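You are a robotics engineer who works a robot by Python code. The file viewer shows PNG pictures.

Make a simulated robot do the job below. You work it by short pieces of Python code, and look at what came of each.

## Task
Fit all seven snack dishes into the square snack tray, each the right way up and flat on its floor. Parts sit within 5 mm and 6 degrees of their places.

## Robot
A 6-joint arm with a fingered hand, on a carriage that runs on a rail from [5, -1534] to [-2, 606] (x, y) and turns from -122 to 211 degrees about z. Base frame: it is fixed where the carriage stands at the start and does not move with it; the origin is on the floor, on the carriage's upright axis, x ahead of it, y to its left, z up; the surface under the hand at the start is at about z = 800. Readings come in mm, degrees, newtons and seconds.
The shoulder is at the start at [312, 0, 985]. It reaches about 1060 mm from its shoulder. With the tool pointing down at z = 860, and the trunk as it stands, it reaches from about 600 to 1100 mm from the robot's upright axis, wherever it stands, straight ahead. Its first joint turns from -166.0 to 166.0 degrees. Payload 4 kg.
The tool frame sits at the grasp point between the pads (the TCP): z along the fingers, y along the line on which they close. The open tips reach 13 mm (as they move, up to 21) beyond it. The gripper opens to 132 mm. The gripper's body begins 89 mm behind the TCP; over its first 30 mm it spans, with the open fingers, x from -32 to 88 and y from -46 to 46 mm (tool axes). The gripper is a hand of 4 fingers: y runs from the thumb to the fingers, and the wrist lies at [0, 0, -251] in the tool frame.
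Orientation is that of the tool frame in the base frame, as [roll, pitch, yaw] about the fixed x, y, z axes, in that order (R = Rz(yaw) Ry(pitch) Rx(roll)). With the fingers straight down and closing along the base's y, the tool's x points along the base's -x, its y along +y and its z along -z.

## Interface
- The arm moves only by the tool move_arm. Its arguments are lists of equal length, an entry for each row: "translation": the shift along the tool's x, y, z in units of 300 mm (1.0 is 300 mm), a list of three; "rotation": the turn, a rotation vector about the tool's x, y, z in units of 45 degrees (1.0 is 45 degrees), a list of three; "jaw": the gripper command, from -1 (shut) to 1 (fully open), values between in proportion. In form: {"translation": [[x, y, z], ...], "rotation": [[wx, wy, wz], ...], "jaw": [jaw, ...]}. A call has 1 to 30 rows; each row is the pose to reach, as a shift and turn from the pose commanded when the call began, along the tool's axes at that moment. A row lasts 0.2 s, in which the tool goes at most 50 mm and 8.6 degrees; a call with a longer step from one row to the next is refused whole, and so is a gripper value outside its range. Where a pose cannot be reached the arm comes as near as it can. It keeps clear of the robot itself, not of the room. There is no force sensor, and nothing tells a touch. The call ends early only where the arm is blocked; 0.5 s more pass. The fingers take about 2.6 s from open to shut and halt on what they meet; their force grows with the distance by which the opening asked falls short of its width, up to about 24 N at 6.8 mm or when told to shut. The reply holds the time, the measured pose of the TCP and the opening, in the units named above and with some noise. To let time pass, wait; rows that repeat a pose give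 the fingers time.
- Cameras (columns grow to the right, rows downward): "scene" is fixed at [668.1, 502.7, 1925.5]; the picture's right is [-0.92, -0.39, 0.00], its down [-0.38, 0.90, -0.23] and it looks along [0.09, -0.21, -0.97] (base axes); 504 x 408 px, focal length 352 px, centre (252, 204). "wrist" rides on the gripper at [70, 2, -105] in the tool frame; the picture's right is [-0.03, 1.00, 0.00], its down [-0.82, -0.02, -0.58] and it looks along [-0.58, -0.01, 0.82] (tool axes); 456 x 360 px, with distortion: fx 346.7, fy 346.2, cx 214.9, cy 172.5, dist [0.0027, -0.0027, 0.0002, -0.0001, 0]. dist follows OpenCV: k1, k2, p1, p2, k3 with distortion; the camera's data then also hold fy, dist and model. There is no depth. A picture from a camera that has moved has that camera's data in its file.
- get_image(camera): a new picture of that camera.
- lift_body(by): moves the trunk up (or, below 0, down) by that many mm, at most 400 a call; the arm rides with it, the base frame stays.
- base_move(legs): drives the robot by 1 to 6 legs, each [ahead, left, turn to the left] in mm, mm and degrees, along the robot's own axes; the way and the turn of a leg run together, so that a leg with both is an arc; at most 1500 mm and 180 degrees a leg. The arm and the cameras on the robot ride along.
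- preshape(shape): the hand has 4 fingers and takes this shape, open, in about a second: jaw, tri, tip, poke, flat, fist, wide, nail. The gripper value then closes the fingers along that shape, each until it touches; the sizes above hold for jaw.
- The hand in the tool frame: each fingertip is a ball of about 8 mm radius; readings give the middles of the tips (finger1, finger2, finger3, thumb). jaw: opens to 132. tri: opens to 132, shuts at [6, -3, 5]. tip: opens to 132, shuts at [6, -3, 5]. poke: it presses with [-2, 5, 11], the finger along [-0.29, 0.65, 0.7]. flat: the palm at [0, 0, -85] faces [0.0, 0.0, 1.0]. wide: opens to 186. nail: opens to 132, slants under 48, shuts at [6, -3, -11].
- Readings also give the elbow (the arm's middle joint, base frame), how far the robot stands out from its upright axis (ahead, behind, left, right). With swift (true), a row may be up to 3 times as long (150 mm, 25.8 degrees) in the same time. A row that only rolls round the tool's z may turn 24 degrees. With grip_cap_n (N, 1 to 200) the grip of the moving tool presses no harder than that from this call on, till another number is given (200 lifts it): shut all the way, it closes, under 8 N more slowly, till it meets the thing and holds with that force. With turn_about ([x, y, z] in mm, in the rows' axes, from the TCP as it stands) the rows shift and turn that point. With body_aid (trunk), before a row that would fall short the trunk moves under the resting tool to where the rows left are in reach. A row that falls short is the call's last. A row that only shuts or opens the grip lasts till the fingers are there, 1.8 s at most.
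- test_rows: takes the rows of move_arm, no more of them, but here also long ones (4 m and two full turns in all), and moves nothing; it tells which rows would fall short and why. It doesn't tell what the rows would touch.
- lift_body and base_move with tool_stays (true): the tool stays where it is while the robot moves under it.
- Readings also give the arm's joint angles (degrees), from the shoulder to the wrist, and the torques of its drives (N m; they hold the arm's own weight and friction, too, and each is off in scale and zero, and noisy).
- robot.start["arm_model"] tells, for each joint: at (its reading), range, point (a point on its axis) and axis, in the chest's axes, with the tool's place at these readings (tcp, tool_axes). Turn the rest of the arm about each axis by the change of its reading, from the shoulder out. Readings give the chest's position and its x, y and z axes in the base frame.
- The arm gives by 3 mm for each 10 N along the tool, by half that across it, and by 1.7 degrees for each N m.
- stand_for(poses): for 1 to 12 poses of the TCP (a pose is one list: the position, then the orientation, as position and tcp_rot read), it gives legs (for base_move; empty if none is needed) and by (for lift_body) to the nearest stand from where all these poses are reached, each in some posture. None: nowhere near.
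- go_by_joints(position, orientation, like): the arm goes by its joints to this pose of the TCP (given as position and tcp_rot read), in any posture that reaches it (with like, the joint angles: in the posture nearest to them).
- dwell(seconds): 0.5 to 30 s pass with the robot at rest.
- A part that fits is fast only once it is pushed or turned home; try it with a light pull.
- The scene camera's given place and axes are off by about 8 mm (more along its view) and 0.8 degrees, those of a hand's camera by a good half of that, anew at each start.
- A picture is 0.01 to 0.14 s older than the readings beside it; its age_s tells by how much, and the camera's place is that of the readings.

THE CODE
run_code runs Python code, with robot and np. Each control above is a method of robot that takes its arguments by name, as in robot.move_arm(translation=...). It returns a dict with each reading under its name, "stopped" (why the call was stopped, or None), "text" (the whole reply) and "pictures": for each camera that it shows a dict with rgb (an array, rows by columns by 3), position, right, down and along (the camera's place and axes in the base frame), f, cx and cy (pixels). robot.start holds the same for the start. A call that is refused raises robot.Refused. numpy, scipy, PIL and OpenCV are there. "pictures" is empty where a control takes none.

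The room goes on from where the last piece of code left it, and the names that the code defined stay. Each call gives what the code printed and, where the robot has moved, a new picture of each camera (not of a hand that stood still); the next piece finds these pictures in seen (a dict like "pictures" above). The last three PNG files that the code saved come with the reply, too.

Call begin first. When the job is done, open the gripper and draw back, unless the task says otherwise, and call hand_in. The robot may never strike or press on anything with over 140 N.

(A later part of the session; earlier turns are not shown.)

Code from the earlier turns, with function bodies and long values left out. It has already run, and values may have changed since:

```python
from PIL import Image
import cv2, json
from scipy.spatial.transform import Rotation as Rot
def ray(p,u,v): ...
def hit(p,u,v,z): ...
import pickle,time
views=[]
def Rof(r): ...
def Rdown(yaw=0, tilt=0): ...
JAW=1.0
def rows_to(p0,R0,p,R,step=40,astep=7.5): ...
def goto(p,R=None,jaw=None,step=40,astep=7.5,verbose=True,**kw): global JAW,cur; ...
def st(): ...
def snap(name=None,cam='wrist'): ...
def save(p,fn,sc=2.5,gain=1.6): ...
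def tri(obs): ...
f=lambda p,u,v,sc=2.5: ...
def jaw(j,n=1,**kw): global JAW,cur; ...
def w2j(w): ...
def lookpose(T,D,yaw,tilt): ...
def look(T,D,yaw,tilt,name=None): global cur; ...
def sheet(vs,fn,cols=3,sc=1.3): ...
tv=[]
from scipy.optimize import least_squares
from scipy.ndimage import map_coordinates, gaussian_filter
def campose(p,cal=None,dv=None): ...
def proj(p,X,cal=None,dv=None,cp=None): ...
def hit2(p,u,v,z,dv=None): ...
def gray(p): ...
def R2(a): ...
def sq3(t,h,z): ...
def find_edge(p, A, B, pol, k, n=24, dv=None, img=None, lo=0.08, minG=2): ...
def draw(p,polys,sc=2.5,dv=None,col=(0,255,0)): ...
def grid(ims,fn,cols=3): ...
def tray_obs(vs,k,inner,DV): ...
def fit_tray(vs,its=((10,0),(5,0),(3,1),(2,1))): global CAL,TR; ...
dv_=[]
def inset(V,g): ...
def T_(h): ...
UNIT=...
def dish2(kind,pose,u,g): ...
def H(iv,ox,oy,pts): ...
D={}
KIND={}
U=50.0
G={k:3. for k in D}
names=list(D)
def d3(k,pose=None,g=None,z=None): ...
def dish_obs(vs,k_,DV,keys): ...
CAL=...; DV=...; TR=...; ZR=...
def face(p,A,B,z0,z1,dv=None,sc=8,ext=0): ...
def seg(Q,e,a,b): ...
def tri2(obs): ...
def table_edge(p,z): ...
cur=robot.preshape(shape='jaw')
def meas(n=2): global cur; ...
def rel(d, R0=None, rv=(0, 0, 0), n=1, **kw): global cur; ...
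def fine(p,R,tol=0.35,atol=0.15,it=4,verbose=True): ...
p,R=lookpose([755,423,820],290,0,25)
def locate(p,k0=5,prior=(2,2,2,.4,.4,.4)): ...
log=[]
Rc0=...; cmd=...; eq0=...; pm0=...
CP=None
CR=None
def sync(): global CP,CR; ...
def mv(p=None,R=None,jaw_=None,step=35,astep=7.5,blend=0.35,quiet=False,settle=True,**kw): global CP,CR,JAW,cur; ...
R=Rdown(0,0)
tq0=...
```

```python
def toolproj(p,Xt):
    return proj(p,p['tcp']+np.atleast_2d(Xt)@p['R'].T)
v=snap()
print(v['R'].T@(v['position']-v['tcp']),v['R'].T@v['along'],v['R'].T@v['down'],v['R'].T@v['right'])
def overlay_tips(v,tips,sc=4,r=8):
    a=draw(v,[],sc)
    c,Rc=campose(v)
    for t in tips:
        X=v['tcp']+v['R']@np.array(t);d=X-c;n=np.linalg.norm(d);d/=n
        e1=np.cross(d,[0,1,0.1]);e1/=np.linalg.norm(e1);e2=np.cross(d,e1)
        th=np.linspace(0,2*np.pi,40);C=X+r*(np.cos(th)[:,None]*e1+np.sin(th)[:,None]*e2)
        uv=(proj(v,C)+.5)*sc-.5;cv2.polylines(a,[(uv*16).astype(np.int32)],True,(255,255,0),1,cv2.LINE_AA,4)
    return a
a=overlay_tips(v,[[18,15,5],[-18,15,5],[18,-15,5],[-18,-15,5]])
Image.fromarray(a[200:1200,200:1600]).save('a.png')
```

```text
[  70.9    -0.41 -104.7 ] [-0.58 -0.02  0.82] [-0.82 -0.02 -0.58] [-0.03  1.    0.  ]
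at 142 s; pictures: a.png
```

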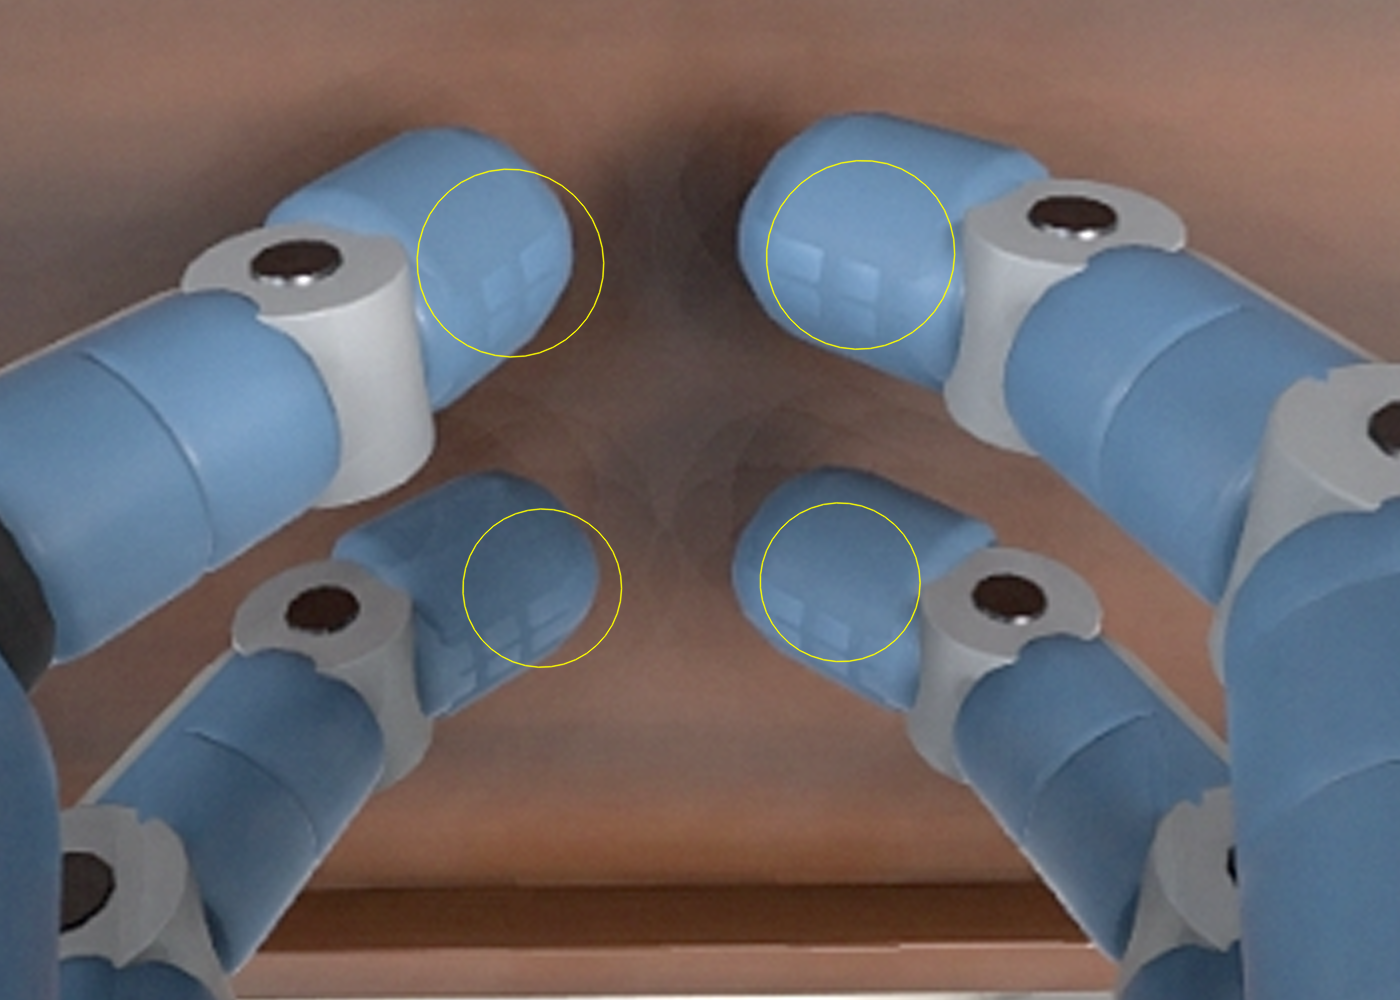

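```python
ws=[v for v in views if v['cam']=='wrist']
for v in ws[-18:-2]:
    dv,n,e=locate(v)
    print(v['position'],v['tcp'],v['R'].T@(v['position']-v['tcp']),dv)
A=np.array([v['R'].T@(v['position']-v['tcp']) for v in ws]);print(A.mean(0),A.std(0))
A=np.array([Rot.from_matrix(v['R'].T@campose(v,np.zeros(6))[1]).as_euler('xyz',degrees=True) for v in ws]);print(A.mean(0),A.std(0))
```

```text
[ 702.9  424.8 1104.7] [722.2 424.6 980.1] [  70.15   -0.23 -104.77] [ 1.65 -0.67  0.69 -0.28 -0.13  0.  ]
[ 702.9  424.8 1104.7] [722.2 424.5 980.1] [  70.15   -0.13 -104.77] [ 1.66 -0.64  0.69 -0.28 -0.14  0.  ]
[ 703.1  426.7 1104.3] [721.2 426.2 979.6] [  69.11    0.07 -105.37] [ 0.41 -1.09  1.14 -0.17  0.03 -0.01]
[ 702.7  426.9 1101.4] [722.4 425.2 979.1] [  69.55    1.27 -102.52] [-0.09 -0.61 -0.6  -0.27 -0.01  0.11]
[ 703.   427.8 1099.9] [721.8 424.4 978. ] [  68.57    2.98 -102.54] [-1.23 -1.15 -0.57 -0.25  0.11  0.07]
[ 703.8  426.9 1100.4] [722.7 426.  976.5] [  69.49    0.47 -104.31] [-0.12 -1.24 -0.1  -0.24  0.03  0.  ]
[ 703.7  426.3 1100.3] [723.5 426.1 977.5] [  69.84   -0.16 -102.93] [ 0.62 -0.59 -0.17 -0.26  0.05  0.06]
[ 704.9  427.  1100.7] [724.4 425.2 976.9] [  70.      1.4  -103.96] [ 0.73 -0.76  0.2  -0.17 -0.02 -0.01]
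[ 704.5  427.9 1101.3] [723.5 426.1 976.3] [  70.05    1.58 -105.26] [ 0.65 -0.71  0.71 -0.3   0.07  0.1 ]
[ 705.5  429.2 1101.4] [725.  427.5 977.3] [  70.31    1.45 -104.11] [ 0.08 -0.72  0.86 -0.15 -0.09  0.05]
[ 704.8  429.4 1100.4] [723.7 427.8 976.7] [  69.41    1.2  -104.13] [ 0.56 -0.3  -0.09 -0.14 -0.17  0.01]
[ 704.8  429.4 1100.3] [723.7 427.8 976.7] [  69.37    1.2  -104.04] [ 0.54 -0.27 -0.16 -0.14 -0.17  0.02]
[ 704.   429.3 1101.8] [722.4 427.9 976.4] [  69.67    1.   -105.88] [-0.27 -0.94  0.71 -0.1  -0.    0.06]
[ 703.4  429.2 1101. ] [722.2 427.7 978.3] [  68.9     1.11 -103.26] [-0.74 -1.05 -0.14 -0.1   0.04  0.09]
[ 704.4  430.  1110.6] [723.1 427.3 987.1] [  69.15    2.3  -104.03] [-0.61 -1.28 -0.36 -0.2  -0.01  0.1 ]
[ 703.   428.9 1101.1] [722.7 426.1 977.3] [  70.18    2.58 -103.88] [-0.4  -0.61 -0.06 -0.13  0.06  0.13]
[  69.75    1.3  -104.38] [0.92 0.96 0.87]
[-35.26  -0.05  91.42] [0.07 0.1  0.08]
at 142 s; pictures: none, as the robot has not moved
```

```python
mv([764,423,900],R,1.0);jaw(1,2);cur=robot.preshape(shape='wide')
def look(T,D,yaw,tilt,name=None):
    p,R=lookpose(T,D,yaw,tilt); mv(p,R,quiet=True,blend=.5); return snap(name)
Q=d3('yel');print(Q)
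for T,Dd,yaw,tilt in [([790,645,823],160,8,35),([790,635,815],190,80,-25)]:
    p,R=lookpose(T,Dd,yaw,tilt);print(p,[p+R@np.array(t) for t in ([35,110,-5],[-35,110,-5],[35,-110,-5],[88,0,-90],[0,0,-251])])
mv([770,620,900],Rdown(8,20),quiet=True)
c1=look([790,645,823],160,8,35)
mv([770,600,910],Rdown(40,5),quiet=True)
c2=look([790,635,815],190,80,-25)
Image.fromarray(draw(c1,[d3('yel')],3.5)).save('a.png');Image.fromarray(draw(c2,[d3('yel'),d3('yel',z=800)],3.5)).save('b.png')
```

```text
p [762.8 423.5 899.2] err [-1.2  0.5 -0.8] [-0.1 -0.   0.3] w 87.3 tq [0.89, -21.66, -0.88, -6.09, -0.01, -0.14, -0.02]
[[726.88 620.95 822.61]
 [860.37 639.42 822.61]
 [784.39 696.93 822.61]]
[786.36 644.89 856.74] [array([745.5 , 750.23, 880.91]), array([802.28, 758.21, 840.76]), array([776.11, 532.37, 880.91]), array([766.09, 642.04, 980.94]), array([ 928.92,  664.93, 1062.35])]
[779.25 578.95 843.6 ] [array([665.05, 564.73, 833.34]), array([676.07, 627.21, 862.93]), array([881.71, 526.53, 833.34]), array([758.8 , 462.95, 887.98]), array([ 760.83,  474.48, 1071.09])]
at 152 s; pictures: scene, wrist, a.png, b.png
```

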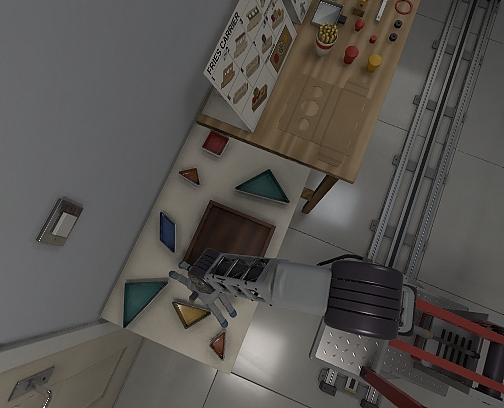

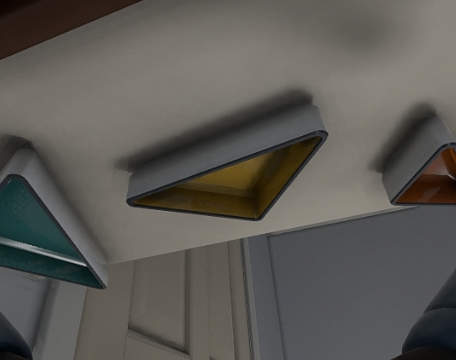

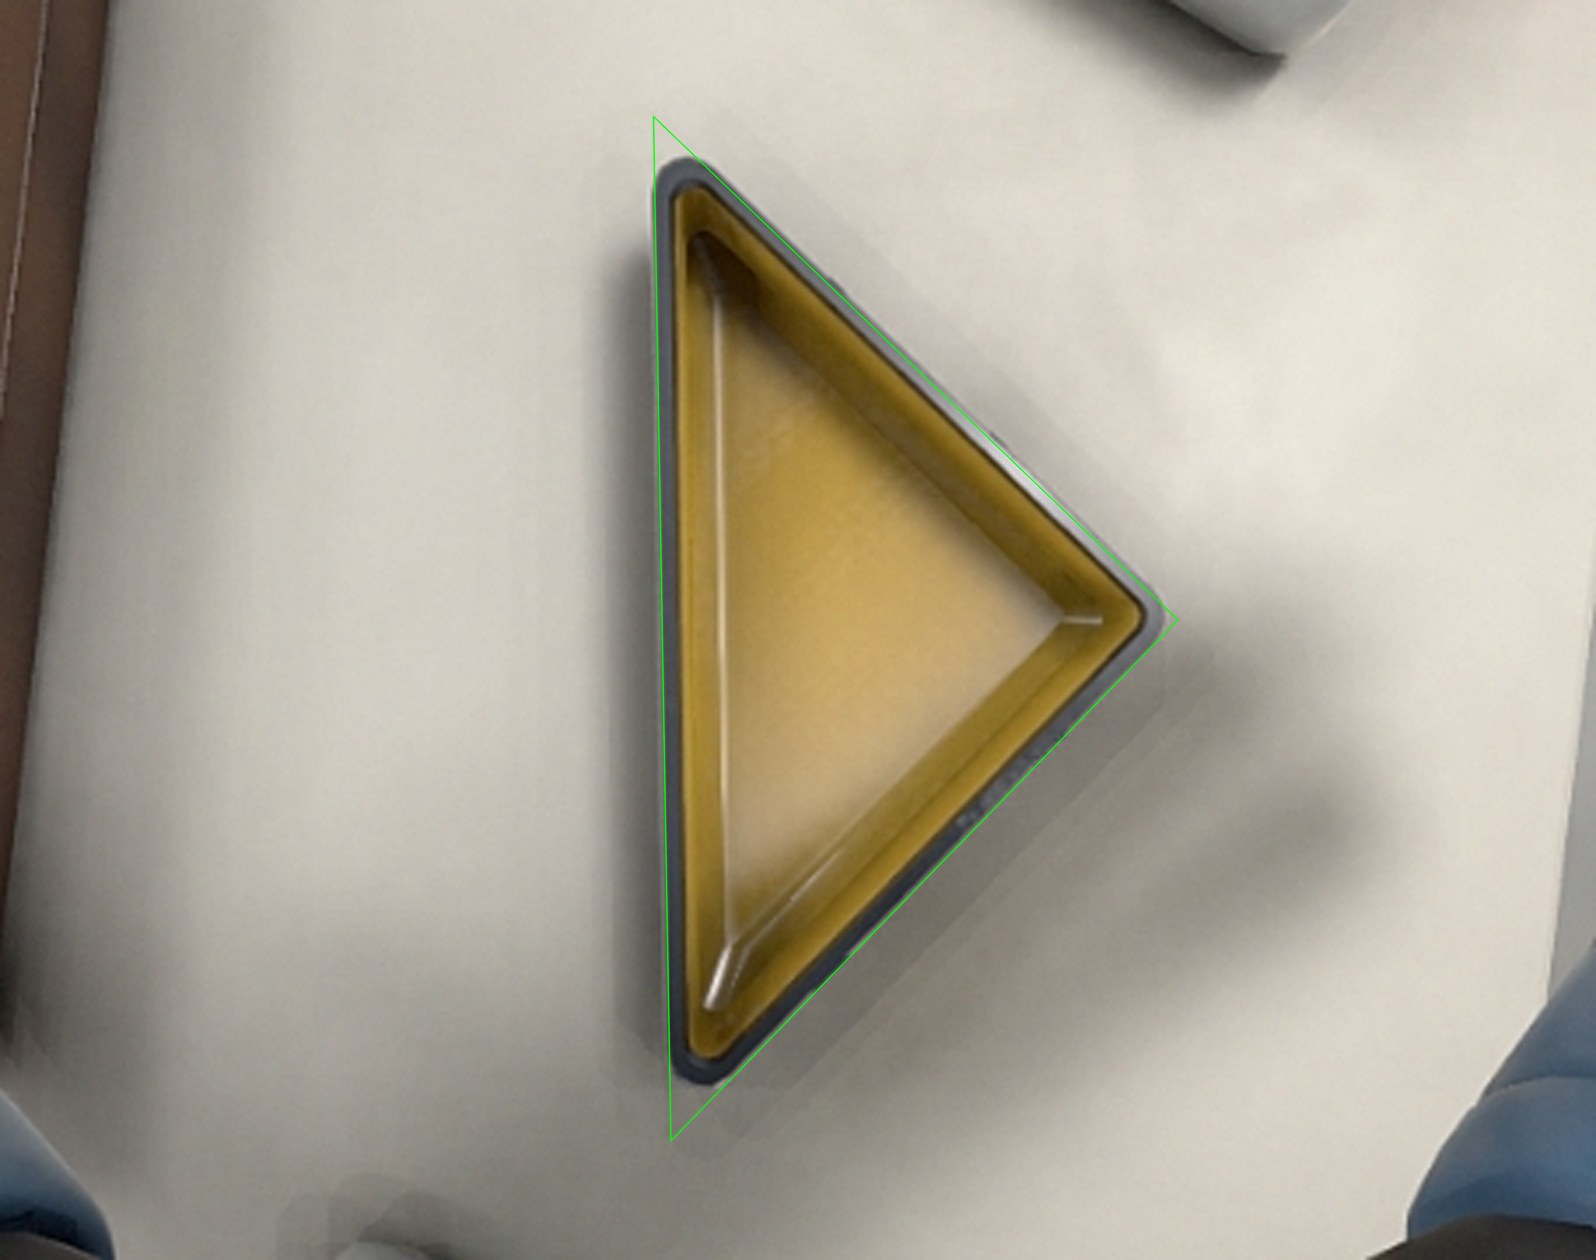

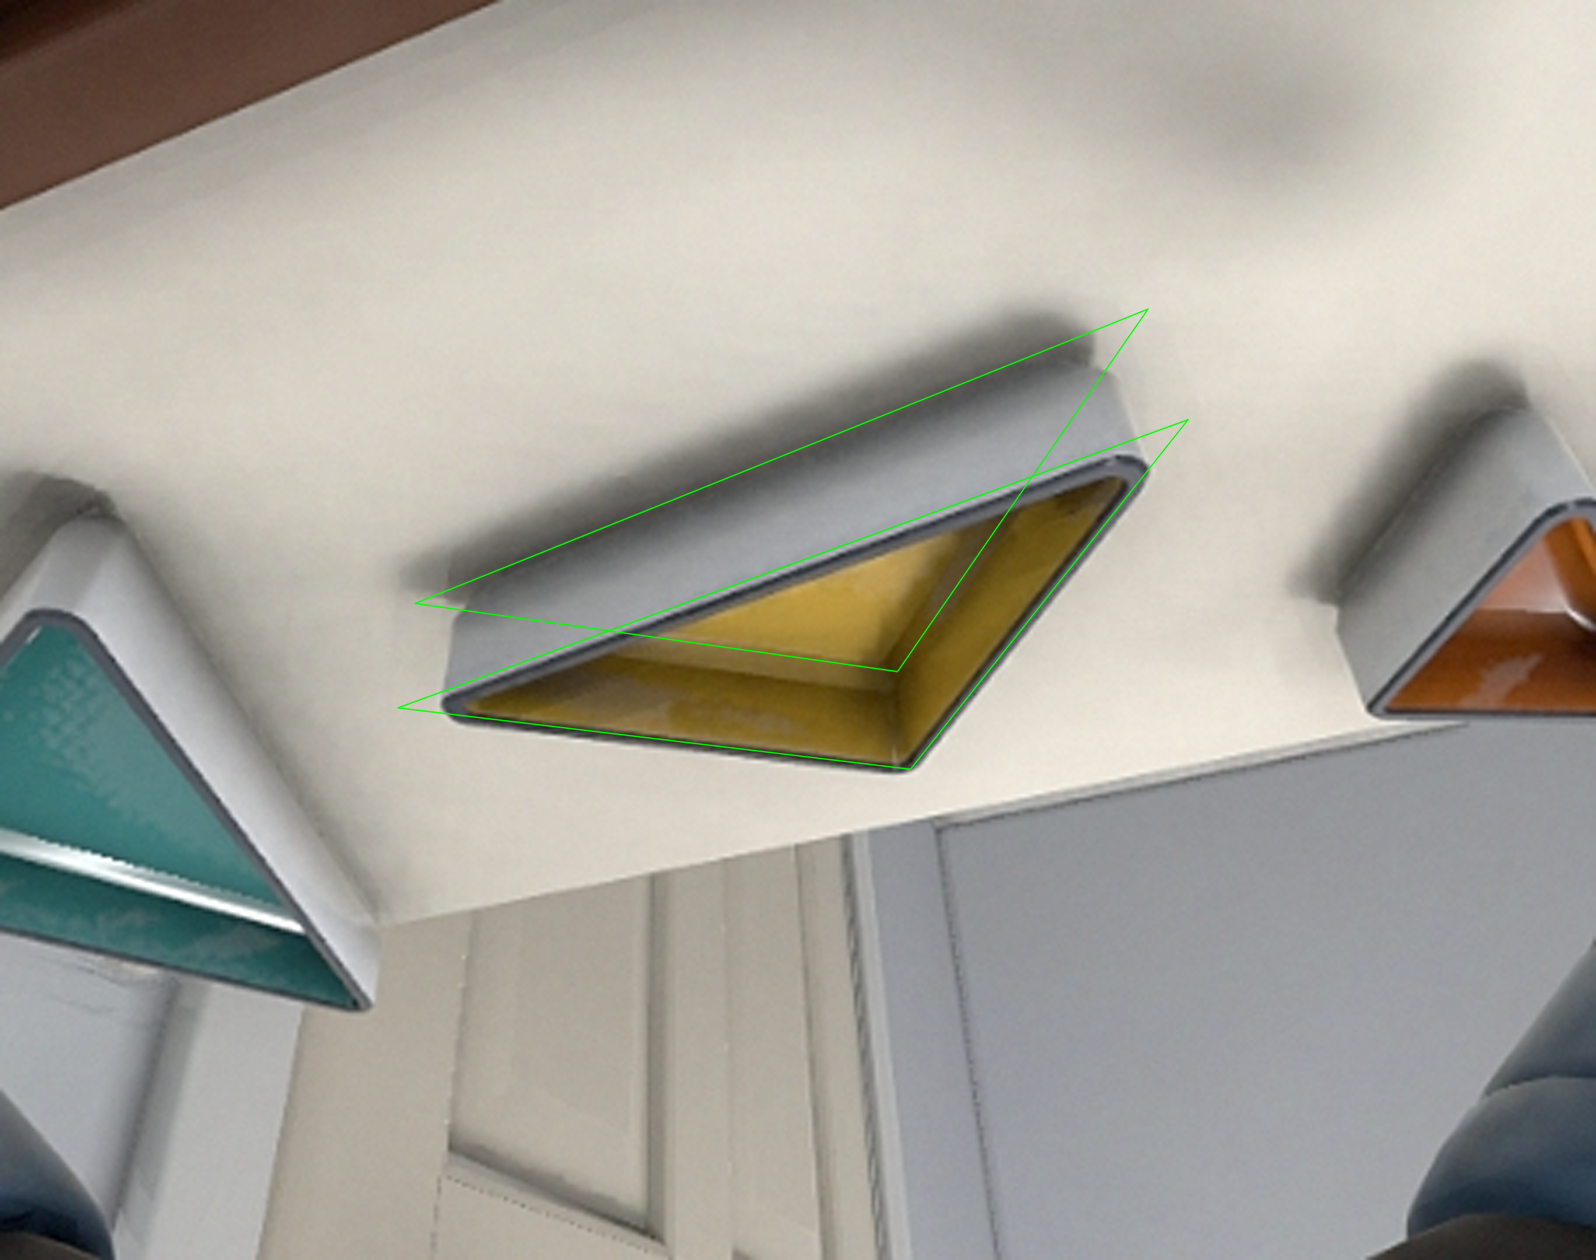

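```python
mv(CP+[0,0,70],None,quiet=True)
mv([770,520,930],Rdown(40,0),quiet=True)
def bundle(vs,DV,ks,names):
    global TR,CAL,ZR
    for kk in ks:
        ob1=tray_obs(vs,min(kk,4),kk<3,DV); ob2=dish_obs(vs,kk,DV,names);nd=len(names);o=13+4*nd
        def res(x):
            t=x[:6];cal=x[6:12];z=x[12];dd=x[13:o].reshape(nd,4);dv=x[o:].reshape(-1,6);r=[]
            cps=[campose(p,cal,d) for p,d in zip(vs,dv)]
            Qs=[sq3(t,t[3],t[5]),sq3(t,t[4],t[5])]
            for iv,typ,e,ts,uv,nn in ob1:
                Q=Qs[typ];X=Q[e]+(Q[(e+1)%4]-Q[e])*ts[:,None]
                r.append(((proj(vs[iv],X,cp=cps[iv])-uv)*nn).sum(1)/0.6)
            Qd={k:d3(k,dd[i,:3],dd[i,3],z) for i,k in enumerate(names)}
            for iv,k,e,ts,uv,nn in ob2:
                Q=Qd[k];X=Q[e]+(Q[(e+1)%len(Q)]-Q[e])*ts[:,None]
                r.append(((proj(vs[iv],X,cp=cps[iv])-uv)*nn).sum(1)/0.6)
            r.append(cal/np.array([5,5,5,.5,.5,.5]));r.append((dv/np.array([.65,.65,.65,.1,.1,.1])).ravel());r.append([(t[3]-t[4]-12)/3])
            return np.concatenate(r)
        x0=np.r_[TR,CAL,ZR,np.array([[*D[k],G[k]] for k in names]).ravel(),DV.ravel()]
        so=least_squares(res,x0,loss='soft_l1',max_nfev=10,x_scale='jac');x=so.x
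        TR=x[:6];CAL=x[6:12];ZR=x[12];DV=x[o:].reshape(-1,6)
        for i,k in enumerate(names): D[k]=x[13+4*i:16+4*i].copy();G[k]=x[16+4*i]
        print(TR,CAL,ZR,np.sqrt(np.mean(so.fun**2))*.6,len(so.fun))
    for k in names: print(k,D[k],G[k])
    print(DV.std(0),DV[-2:]); print('sd',np.sqrt(np.diag(np.linalg.inv(so.jac.T@so.jac)))[:17])
    return DV
vs=tv+dv_+[c1,c2];DV=np.vstack([DV[:18],np.zeros(6),[0,-2.5,0,0,0,0]])
t0=time.time();DV=bundle(vs,DV,(2.5,2,2),names);print(time.time()-t0)
Image.fromarray(draw(c2,[d3('yel'),d3('yel',z=ZR-22),d3('or2'),d3('big2')],3.5,DV[-1])).save('b.png')
```

```text
[763.9  422.92   0.14 113.08 101.36 826.47] [-0.12 -0.15  0.6   0.1   0.    0.04] 822.7378135382253 0.2752293247697683 2319
[763.91 423.18   0.16 113.01 101.3  828.42] [ 0.01  0.4  -1.04  0.09 -0.02  0.02] 824.4061997132985 0.2706798319685642 2356
[763.92 423.18   0.16 113.01 101.3  828.42] [ 0.01  0.4  -1.04  0.09 -0.02  0.02] 824.4121664371569 0.26713205598693557 2352
big1 [ 733.38  205.01 -172.71] 1.2952987375003884
red [940.22 129.48  -4.07] 1.5044610852482503
or1 [967.04 262.46 170.81] 1.3323791976350157
blue [957.93 456.97 -64.26] 1.3394272846445328
big2 [ 948.46  668.62 -110.04] 1.1895363349866963
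yel [790.45 652.21   7.93] 1.3089394013073834
or2 [675.1  699.03 -70.25] 2.4226282095668585
[0.7  0.34 1.01 0.07 0.06 0.09] [[-0.05  0.07  0.19 -0.01 -0.02  0.  ]
 [ 0.01 -0.26 -0.11  0.05 -0.03 -0.  ]]
sd [0.27 0.27 0.09 0.19 0.17 1.07 0.31 0.52 0.93 0.05 0.06 0.08 1.06 0.48 0.51 0.11 0.1 ]
68.75180912017822
at 156 s; pictures: scene, wrist, b.png
```

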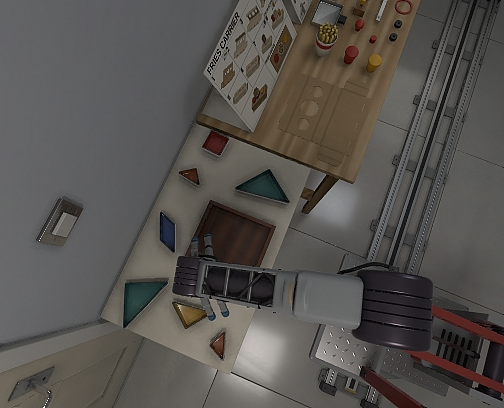

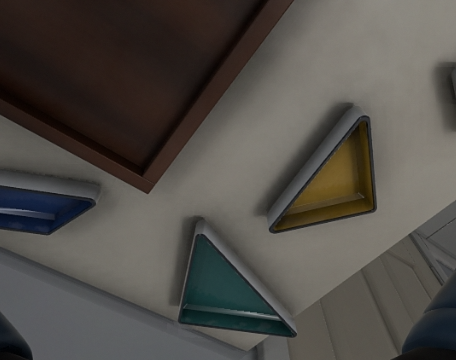

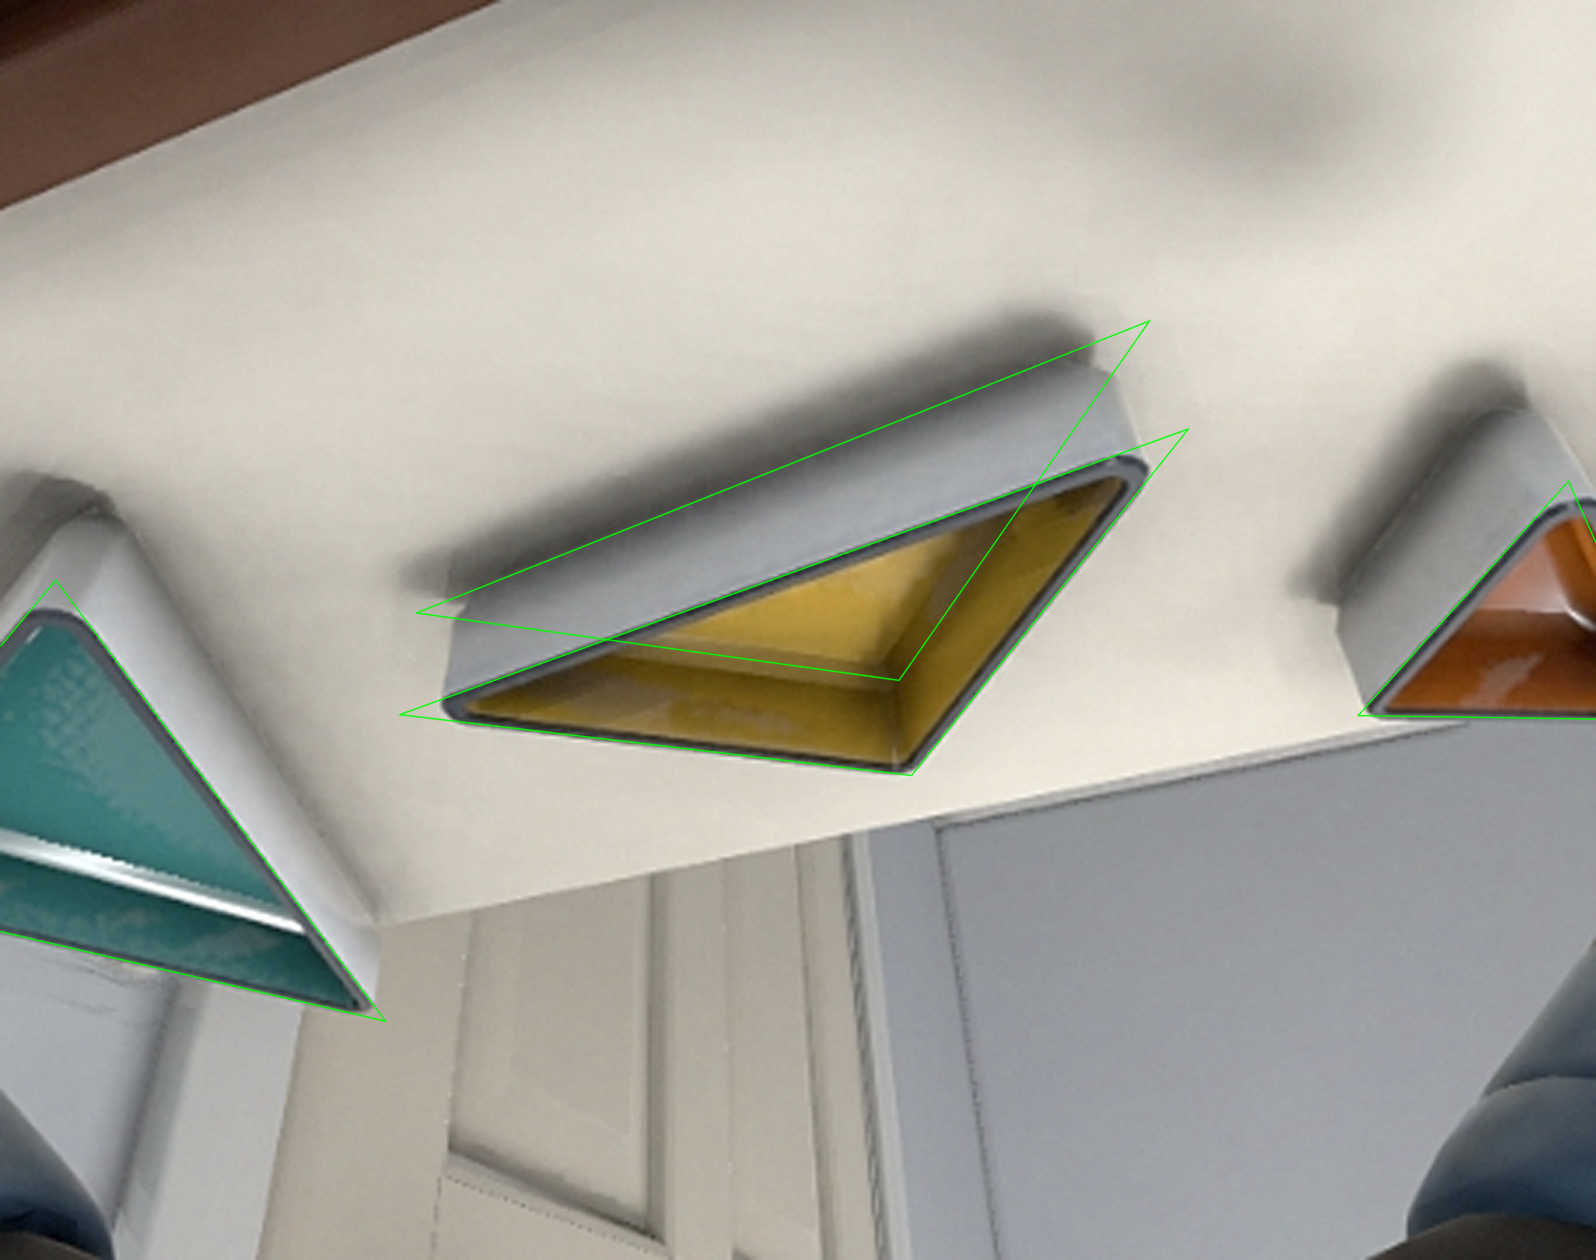

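```python
CH={'or1':(1,0,-1),'or2':(1,0,-1),'yel':(.5,.5,-1),'red':(1,-.5,-.5),'big1':(-1,.7,.3),'big2':(-1,.7,.3),'blue':(-.5,-.5,1)}
def hsv_ok(k,rgb):
    h,s_,v=cv2.cvtColor(np.clip(rgb,0,255).astype(np.float32).reshape(-1,1,3)/255,cv2.COLOR_RGB2HSV).reshape(-1,3).T
    h0,dh,smin={'or':(24,14,.45),'ye':(46,12,.4),'re':(358,14,.4),'bi':(172,18,.3),'bl':(224,9,.4)}[k[:2]]
    return (np.abs((h-h0+180)%360-180)<dh)&(s_>smin)
def Tm(p,R):
    T=np.eye(4);T[:3,:3]=R;T[:3,3]=p;return T
def Tz(pose,z): return Tm([pose[0],pose[1],z],Rot.from_euler('z',pose[2],degrees=True).as_matrix())
def ap(T,X): return X@T[:3,:3].T+T[:3,3]
GO=1.3;GI=4.2;ZI=0.0
def rim(k,g,z=0):
    V=inset(UNIT[KIND[k]]*U,g);return np.c_[V,np.full(len(V),z)]
def edge_meas(p,cp,k,T,kpx,step=3.,outer=True):
    rgb=p['rgb'].astype(float);ch=rgb@np.array(CH[k],float);g=rgb.mean(2);out=[]
    Qi=rim(k,GI,ZI);Qo=rim(k,GO)
    for e in range(len(Qi)):
        A,B=Qi[e],Qi[(e+1)%len(Qi)];ln=np.linalg.norm(B-A);ee=(B-A)/ln;o=np.array([ee[1],-ee[0],0])
        S=np.arange(6,ln-6,step);Xi=A+S[:,None]*ee;Xo=Xi+o*(GI-GO)-[0,0,ZI]
        W=ap(T,Xi)
        ok=((W-cp[0])@cp[1])[:,2]>30
        uv=proj(p,W,cp=cp);uo=proj(p,ap(T,Xo),cp=cp)
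        tn=proj(p,ap(T,Xi+ee),cp=cp)-uv;tn/=np.linalg.norm(tn,axis=1)[:,None];nn=np.c_[tn[:,1],-tn[:,0]]
        nn*=np.sign(((proj(p,ap(T,Xi+o),cp=cp)-uv)*nn).sum(1))[:,None]
        ss=np.arange(-kpx-1,kpx+1.01,.25);m=kpx+5
        def peak(img,c,i,pol,ss):
            pr=0
            for w in(-1,0,1):
                q=c+ss[:,None]*nn[i]+w*tn[i];pr=pr+map_coordinates(img,[q[:,1],q[:,0]],order=1)/3
            d=pol*np.gradient(gaussian_filter(pr,2),.25);d[:3]=0;d[-3:]=0;j=np.argmax(d)
            if j<=3 or j>=len(d)-4: return None,0
            den=d[j-1]-2*d[j]+d[j+1];return ss[j]+(.5*(d[j-1]-d[j+1])/den if den else 0)*.25,d[j]
        for i in range(len(S)):
            if not(ok[i] and m<uv[i,0]<g.shape[1]-m and m<uv[i,1]<g.shape[0]-m): continue
            s0,d=peak(ch,uv[i],i,-1,ss)
            if s0 is None or d<2: continue
            q=uv[i]+(s0-3)*nn[i];c=rgb[int(round(q[1]))-1:int(round(q[1]))+2,int(round(q[0]))-1:int(round(q[0]))+2].reshape(-1,3)
            if len(c)==0 or not hsv_ok(k,c.mean(0))[0]: continue
            wpx=(uo[i]-uv[i])@nn[i]
            q=uv[i]+(s0+wpx/2)*nn[i];c=np.array([map_coordinates(rgb[...,j],[[q[1]],[q[0]]],order=1)[0] for j in range(3)])
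            if c[2]-c[0]>0.33*c[2] and k!='blue' and k[:2]!='bi': continue
            out.append((0,Xi[i],uv[i]+s0*nn[i],nn[i],e))
            if outer:
                s1,d=peak(g,uo[i]+s0*nn[i],i,1,np.arange(-3,3.01,.25))
                if s1 is not None and d>5: out.append((1,Xo[i],uo[i]+(s0+s1)*nn[i],nn[i],e))
    return out
rows=[]
for iv,p in enumerate(vs):
    cp=campose(p,None,DV[iv])
    for k in names:
        T=Tz(D[k],ZR)
        if np.linalg.norm(cp[0]-T[:3,3])>320 or k=='or2': continue
        for typ,X,uv,nn,e in edge_meas(p,cp,k,T,3):
            Q=rim(k,GI);ee=Q[(e+1)%len(Q)]-Q[e];ee/=np.linalg.norm(ee);o=np.array([ee[1],-ee[0],0])
            b=proj(p,ap(T,X),cp=cp)[0]
            rows.append((typ,(uv-b)@nn,(proj(p,ap(T,X+o),cp=cp)[0]-b)@nn,(proj(p,ap(T,X+[0,0,1]),cp=cp)[0]-b)@nn,names.index(k)))
rows=np.array(rows)
for typ in(0,1):
    r_=rows[rows[:,0]==typ]
    so=least_squares(lambda x:(r_[:,1]-r_[:,2:4]@x)/.3,[0,0],loss='cauchy');print(typ,len(r_),so.x,np.median(np.abs(so.fun))*.3)
    for sg in (1,-1):
        q=r_[r_[:,3]*sg>0.1];so=least_squares(lambda x:(q[:,1]-q[:,2:4]@x)/.3,[0,0],loss='cauchy');print('  far' if sg>0 else '  near',len(q),so.x,np.median(np.abs(so.fun))*.3)
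```

```text
0 1608 [ 0.32 -0.19] 0.31173824763005503
  far 868 [ 0.47 -0.53] 0.1775743942970324
  near 628 [0.52 0.95] 0.2997701998653159
1 1532 [ 0.03 -0.  ] 0.1356562231575196
  far 824 [-0.09  0.26] 0.12385468963193896
  near 617 [ 0.01 -0.16] 0.10062622727169371
at 156 s; pictures: none, as the robot has not moved
```

```python
GI=3.75
for k in G:G[k]=1.3
Rm_=Rot.from_euler('xyz',[-35.26,-0.05,91.42],degrees=True).as_matrix()
MOUNT=(np.array([69.9,1.6,-104.7])+Rm_@CAL[:3],Rm_@Rot.from_rotvec(CAL[3:],degrees=True).as_matrix())
def dT(x): return Tm(x[:3],Rot.from_rotvec(x[3:6],degrees=True).as_matrix())
def fit_dish(p,k,T0,cp,sig=(5,5,.01,.01,.01,5),ks=(7,3,2),info=False):
    x=np.zeros(6);sig=np.array(sig,float)
    for kk in ks:
        ob=edge_meas(p,cp,k,T0@dT(x),kk)
        if len(ob)<6: print('few edges',k,len(ob));return T0,None
        X=np.array([o[1] for o in ob]);uv=np.array([o[2] for o in ob]);nn=np.array([o[3] for o in ob]);w=np.array([.6 if o[0]==0 else .3 for o in ob])
        if kk>3: w=w*0+1.5
        so=least_squares(lambda y:np.r_[((proj(p,ap(T0@dT(y*sig),X),cp=cp)-uv)*nn).sum(1)/w,y],x/sig,loss='cauchy');x=so.x*sig
    sd=np.sqrt(np.diag(np.linalg.inv(so.jac.T@so.jac)))*sig
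    cnt=np.bincount([o[4] for o in ob],minlength=len(UNIT[KIND[k]]))
    if info: print('  fit',k,'x',x,'sd',sd,'n',cnt,'med',round(np.median(np.abs(so.fun[:-6])),2))
    return T0@dT(x),ob
def pose_of(T): return np.array([T[0,3],T[1,3],np.degrees(np.arctan2(T[1,0],T[0,0]))])
def draw2(p,cp,polys,ob=None,sc=3):
    a=draw(p,[],sc)
    for P_ in polys:
        Pd=np.concatenate([P_[i]+(P_[(i+1)%len(P_)]-P_[i])*np.linspace(0,1,12)[:,None] for i in range(len(P_))])
        Pd=Pd[((Pd-cp[0])@cp[1])[:,2]>20]
        uv=(proj(p,Pd,cp=cp)+.5)*sc-.5;cv2.polylines(a,[(uv*16).astype(np.int32)],True,(0,255,0),1,cv2.LINE_AA,4)
    for o in ob or []:
        cv2.circle(a,tuple((((o[2]+.5)*sc-.5)).round().astype(int).tolist()),2,(255,0,255) if o[0] else (255,255,0),-1)
    return a
def show(a,fn='a.png'): Image.fromarray(a).save(fn)
LAY={'or2':(0,-2/3,0),'or1':(5/3,1,90),'red':(1,0,45),'blue':(-.5,-1.5,0),'yel':(4/3,-4/3,-135),'big1':(0,4/3,180),'big2':(-4/3,0,-90)}
def target(k):
    a=LAY[k];return np.r_[TR[:2]+R2(TR[2])@np.array(a[:2])*U,a[2]+TR[2]]
ZT=ZR+14.4   # rim height in the tray
def grip_pose(pose,off,dyaw,z):
    return np.r_[pose[:2]+R2(pose[2])@np.array(off,float),z],Rdown(pose[2]+dyaw,0)
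for k in LAY: print(k,target(k))
cur=robot.preshape(shape='jaw')
p,R=grip_pose(D['or2'],(0,0.7),0,930)
mv(p,R,1.0,blend=.6)
p,R=grip_pose(D['or2'],(0,0.7),0,860)
mv(p+R@np.array([20,0,0]),R,blend=.5)
v=snap();cp=campose(v)
T,ob=fit_dish(v,'or2',Tz(D['or2'],ZR),cp,info=True);print(pose_of(T))
show(draw2(v,cp,[ap(T,rim('or2',GO))],ob))
```

```text
or2 [764.01 389.84   0.16]
or1 [847.11 473.41  90.16]
red [813.92 423.32  45.16]
blue [739.13 348.11   0.16]
yel [ 830.77  356.7  -134.84]
big1 [763.73 489.84 180.16]
big2 [697.25 422.99 -89.84]
p [680.1 706.7 931.7] err [4.35 7.43 1.7 ] [-1.46  0.88 -1.96] w 131.6 tq [0.62, -23.16, -0.9, -6.61, 0.01, -0.07, -0.11]
p [670.1 719.1 861.5] err [1.1  1.01 1.5 ] [-0.48  0.47 -0.75] w 131.6 tq [0.87, -25.2, -0.88, -5.46, 0.03, -0.05, -0.05]
  fit or2 x [-0.77 -0.69 -0.    0.    0.    0.12] sd [0.05 0.03 0.01 0.01 0.01 0.08] n [48 32 32] med 0.48
[674.18 699.52 -70.14]
at 162 s; pictures: scene, wrist, a.png
```

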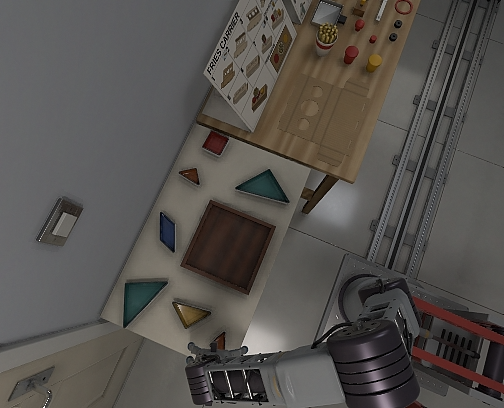

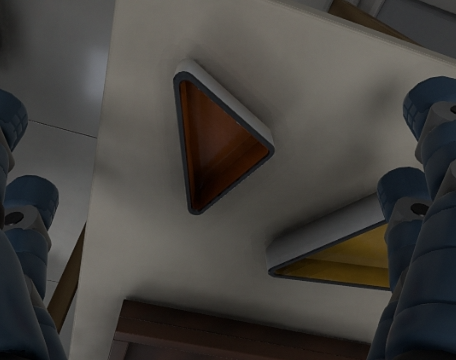

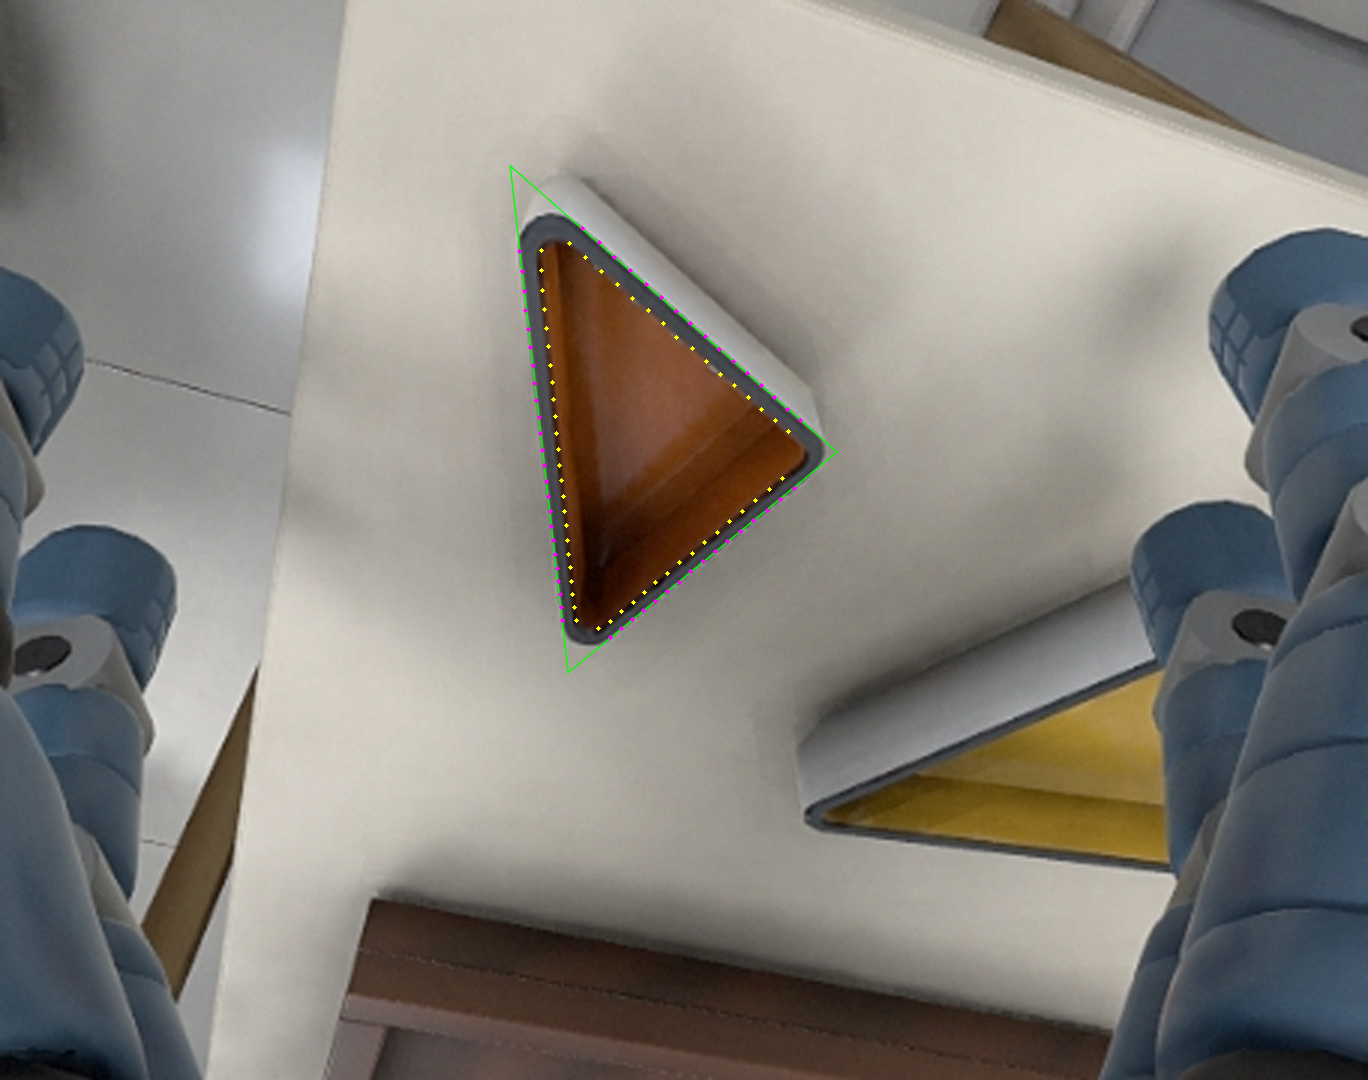

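```python
pc,Rc_=lookpose([790,635,815],190,80,-25);print('c2 err',c2['tcp']-pc,Rot.from_matrix(c2['R']@Rc_.T).as_rotvec(degrees=True))
sync()
D['or2']=(pose_of(T)+D['or2'])/2
p,R=grip_pose(D['or2'],(0,0.7),0,850)
mv(p,R,w2j(52),blend=.5);jaw(JAW,2)
mv(p,R,blend=.4)
def tool_view(k,v=None,Tw=None,sig=(5,5,2,.3,.3,5),T0=None,ks=(7,3,2),fn='a.png'):
    """pose of dish k in the tool frame"""
    if v is None:v=snap()
    if T0 is None: T0=np.linalg.inv(Tm(v['tcp'],v['R']))@Tw
    T,ob=fit_dish(v,k,T0,MOUNT,sig,ks,info=True)
    if fn: show(draw2(v,MOUNT,[ap(T,rim(k,GO))],ob),fn)
    Tf=Tm([0,0,0],np.diag([-1.,1,-1]))@T
    print('  in tool',T[:3,3],'euler(flipped)',Rot.from_matrix(Tf[:3,:3]).as_euler('xyz',degrees=True))
    return T,v
Th,v=tool_view('or2',Tw=Tz(D['or2'],ZR))
print(pose_of(Tm(CP,CR)@Th),(Tm(CP,CR)@Th)[2,3])
```

```text
c2 err [-2.15  7.55 16.5 ] [-6.64  3.48 -8.83]
p [676.6 699.7 851. ] err [1.3  0.18 1.  ] [-0.15 -0.16 -0.11] w 86.0 tq [0.79, -24.33, -0.78, -5.65, 0.04, -0.11, -0.04]
p [675.3 698.6 848.6] err [ 0.   -0.92 -1.4 ] [-0.25 -0.2  -0.11] w 51.3 tq [0.81, -24.54, -0.66, -5.49, 0.04, -0.11, -0.09]
  fit or2 x [-0.44 -0.3  -0.34  0.09  0.01 -0.12] sd [0.09 0.03 0.2  0.3  0.25 0.08] n [48 32 32] med 0.39
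  in tool [ 1.43 -0.74 24.52] euler(flipped) [-0.02  0.31 -0.02]
[674.15 700.2  -70.25] 824.9186638658953
at 166 s; pictures: scene, wrist, a.png
```

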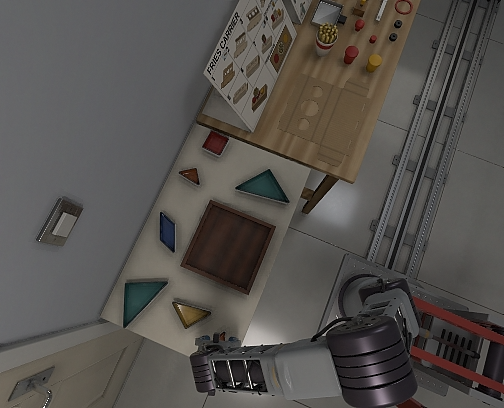

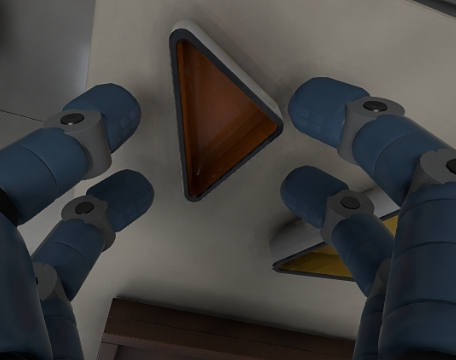

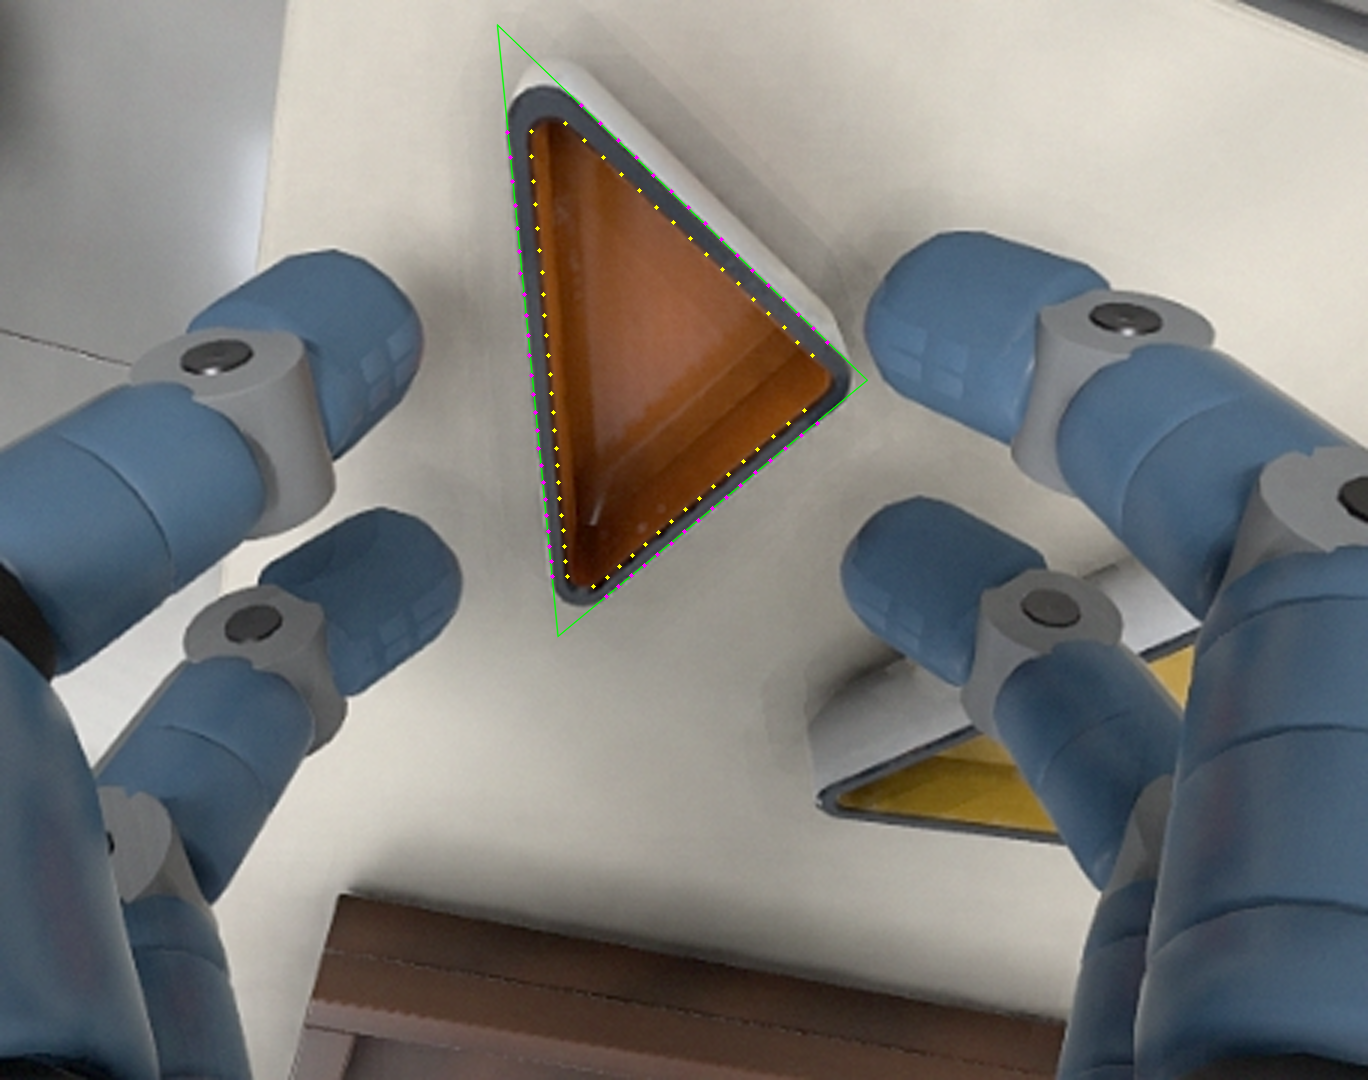

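```python
Tw=Tm(CP,CR)@Th
p,R=grip_pose(pose_of(Tw),(0,0.9),0,824.5)
mv(p,R,step=10,blend=.2)
Th,v=tool_view('or2',Tw=Tw,fn='b.png')
jaw(w2j(15),2,grip_cap_n=10);print(cur['width'],cur['fingertips'])
Th,v=tool_view('or2',T0=Th)
```

```text
p [675.7 699.3 823.4] err [ 0.7  -1.21 -1.1 ] [0.32 0.01 0.05] w 51.3 tq [0.61, -25.86, -0.69, -4.71, 0.05, -0.08, -0.06]
  fit or2 x [ 1.   -0.32 -0.79  0.05 -0.01  0.01] sd [0.09 0.04 0.17 0.26 0.22 0.08] n [48 32 32] med 0.49
  in tool [ 0.38 -1.47 -0.72] euler(flipped) [-0.02 -0.13 -0.04]
28.6 [[18.2, 20.6, 4.5], [-17.5, 20.8, 5.2], [-17.4, -22.1, 4.9], [17.6, -20.1, 4.8]]
  fit or2 x [ 0.32  1.29  0.99  0.07  0.02 -1.09] sd [0.12 0.04 0.25 0.29 0.26 0.1 ] n [46 28 32] med 0.76
  in tool [ 0.06 -0.19 -1.71] euler(flipped) [ 0.05 -0.1  -1.13]
at 169 s; pictures: scene, wrist, b.png, a.png
```

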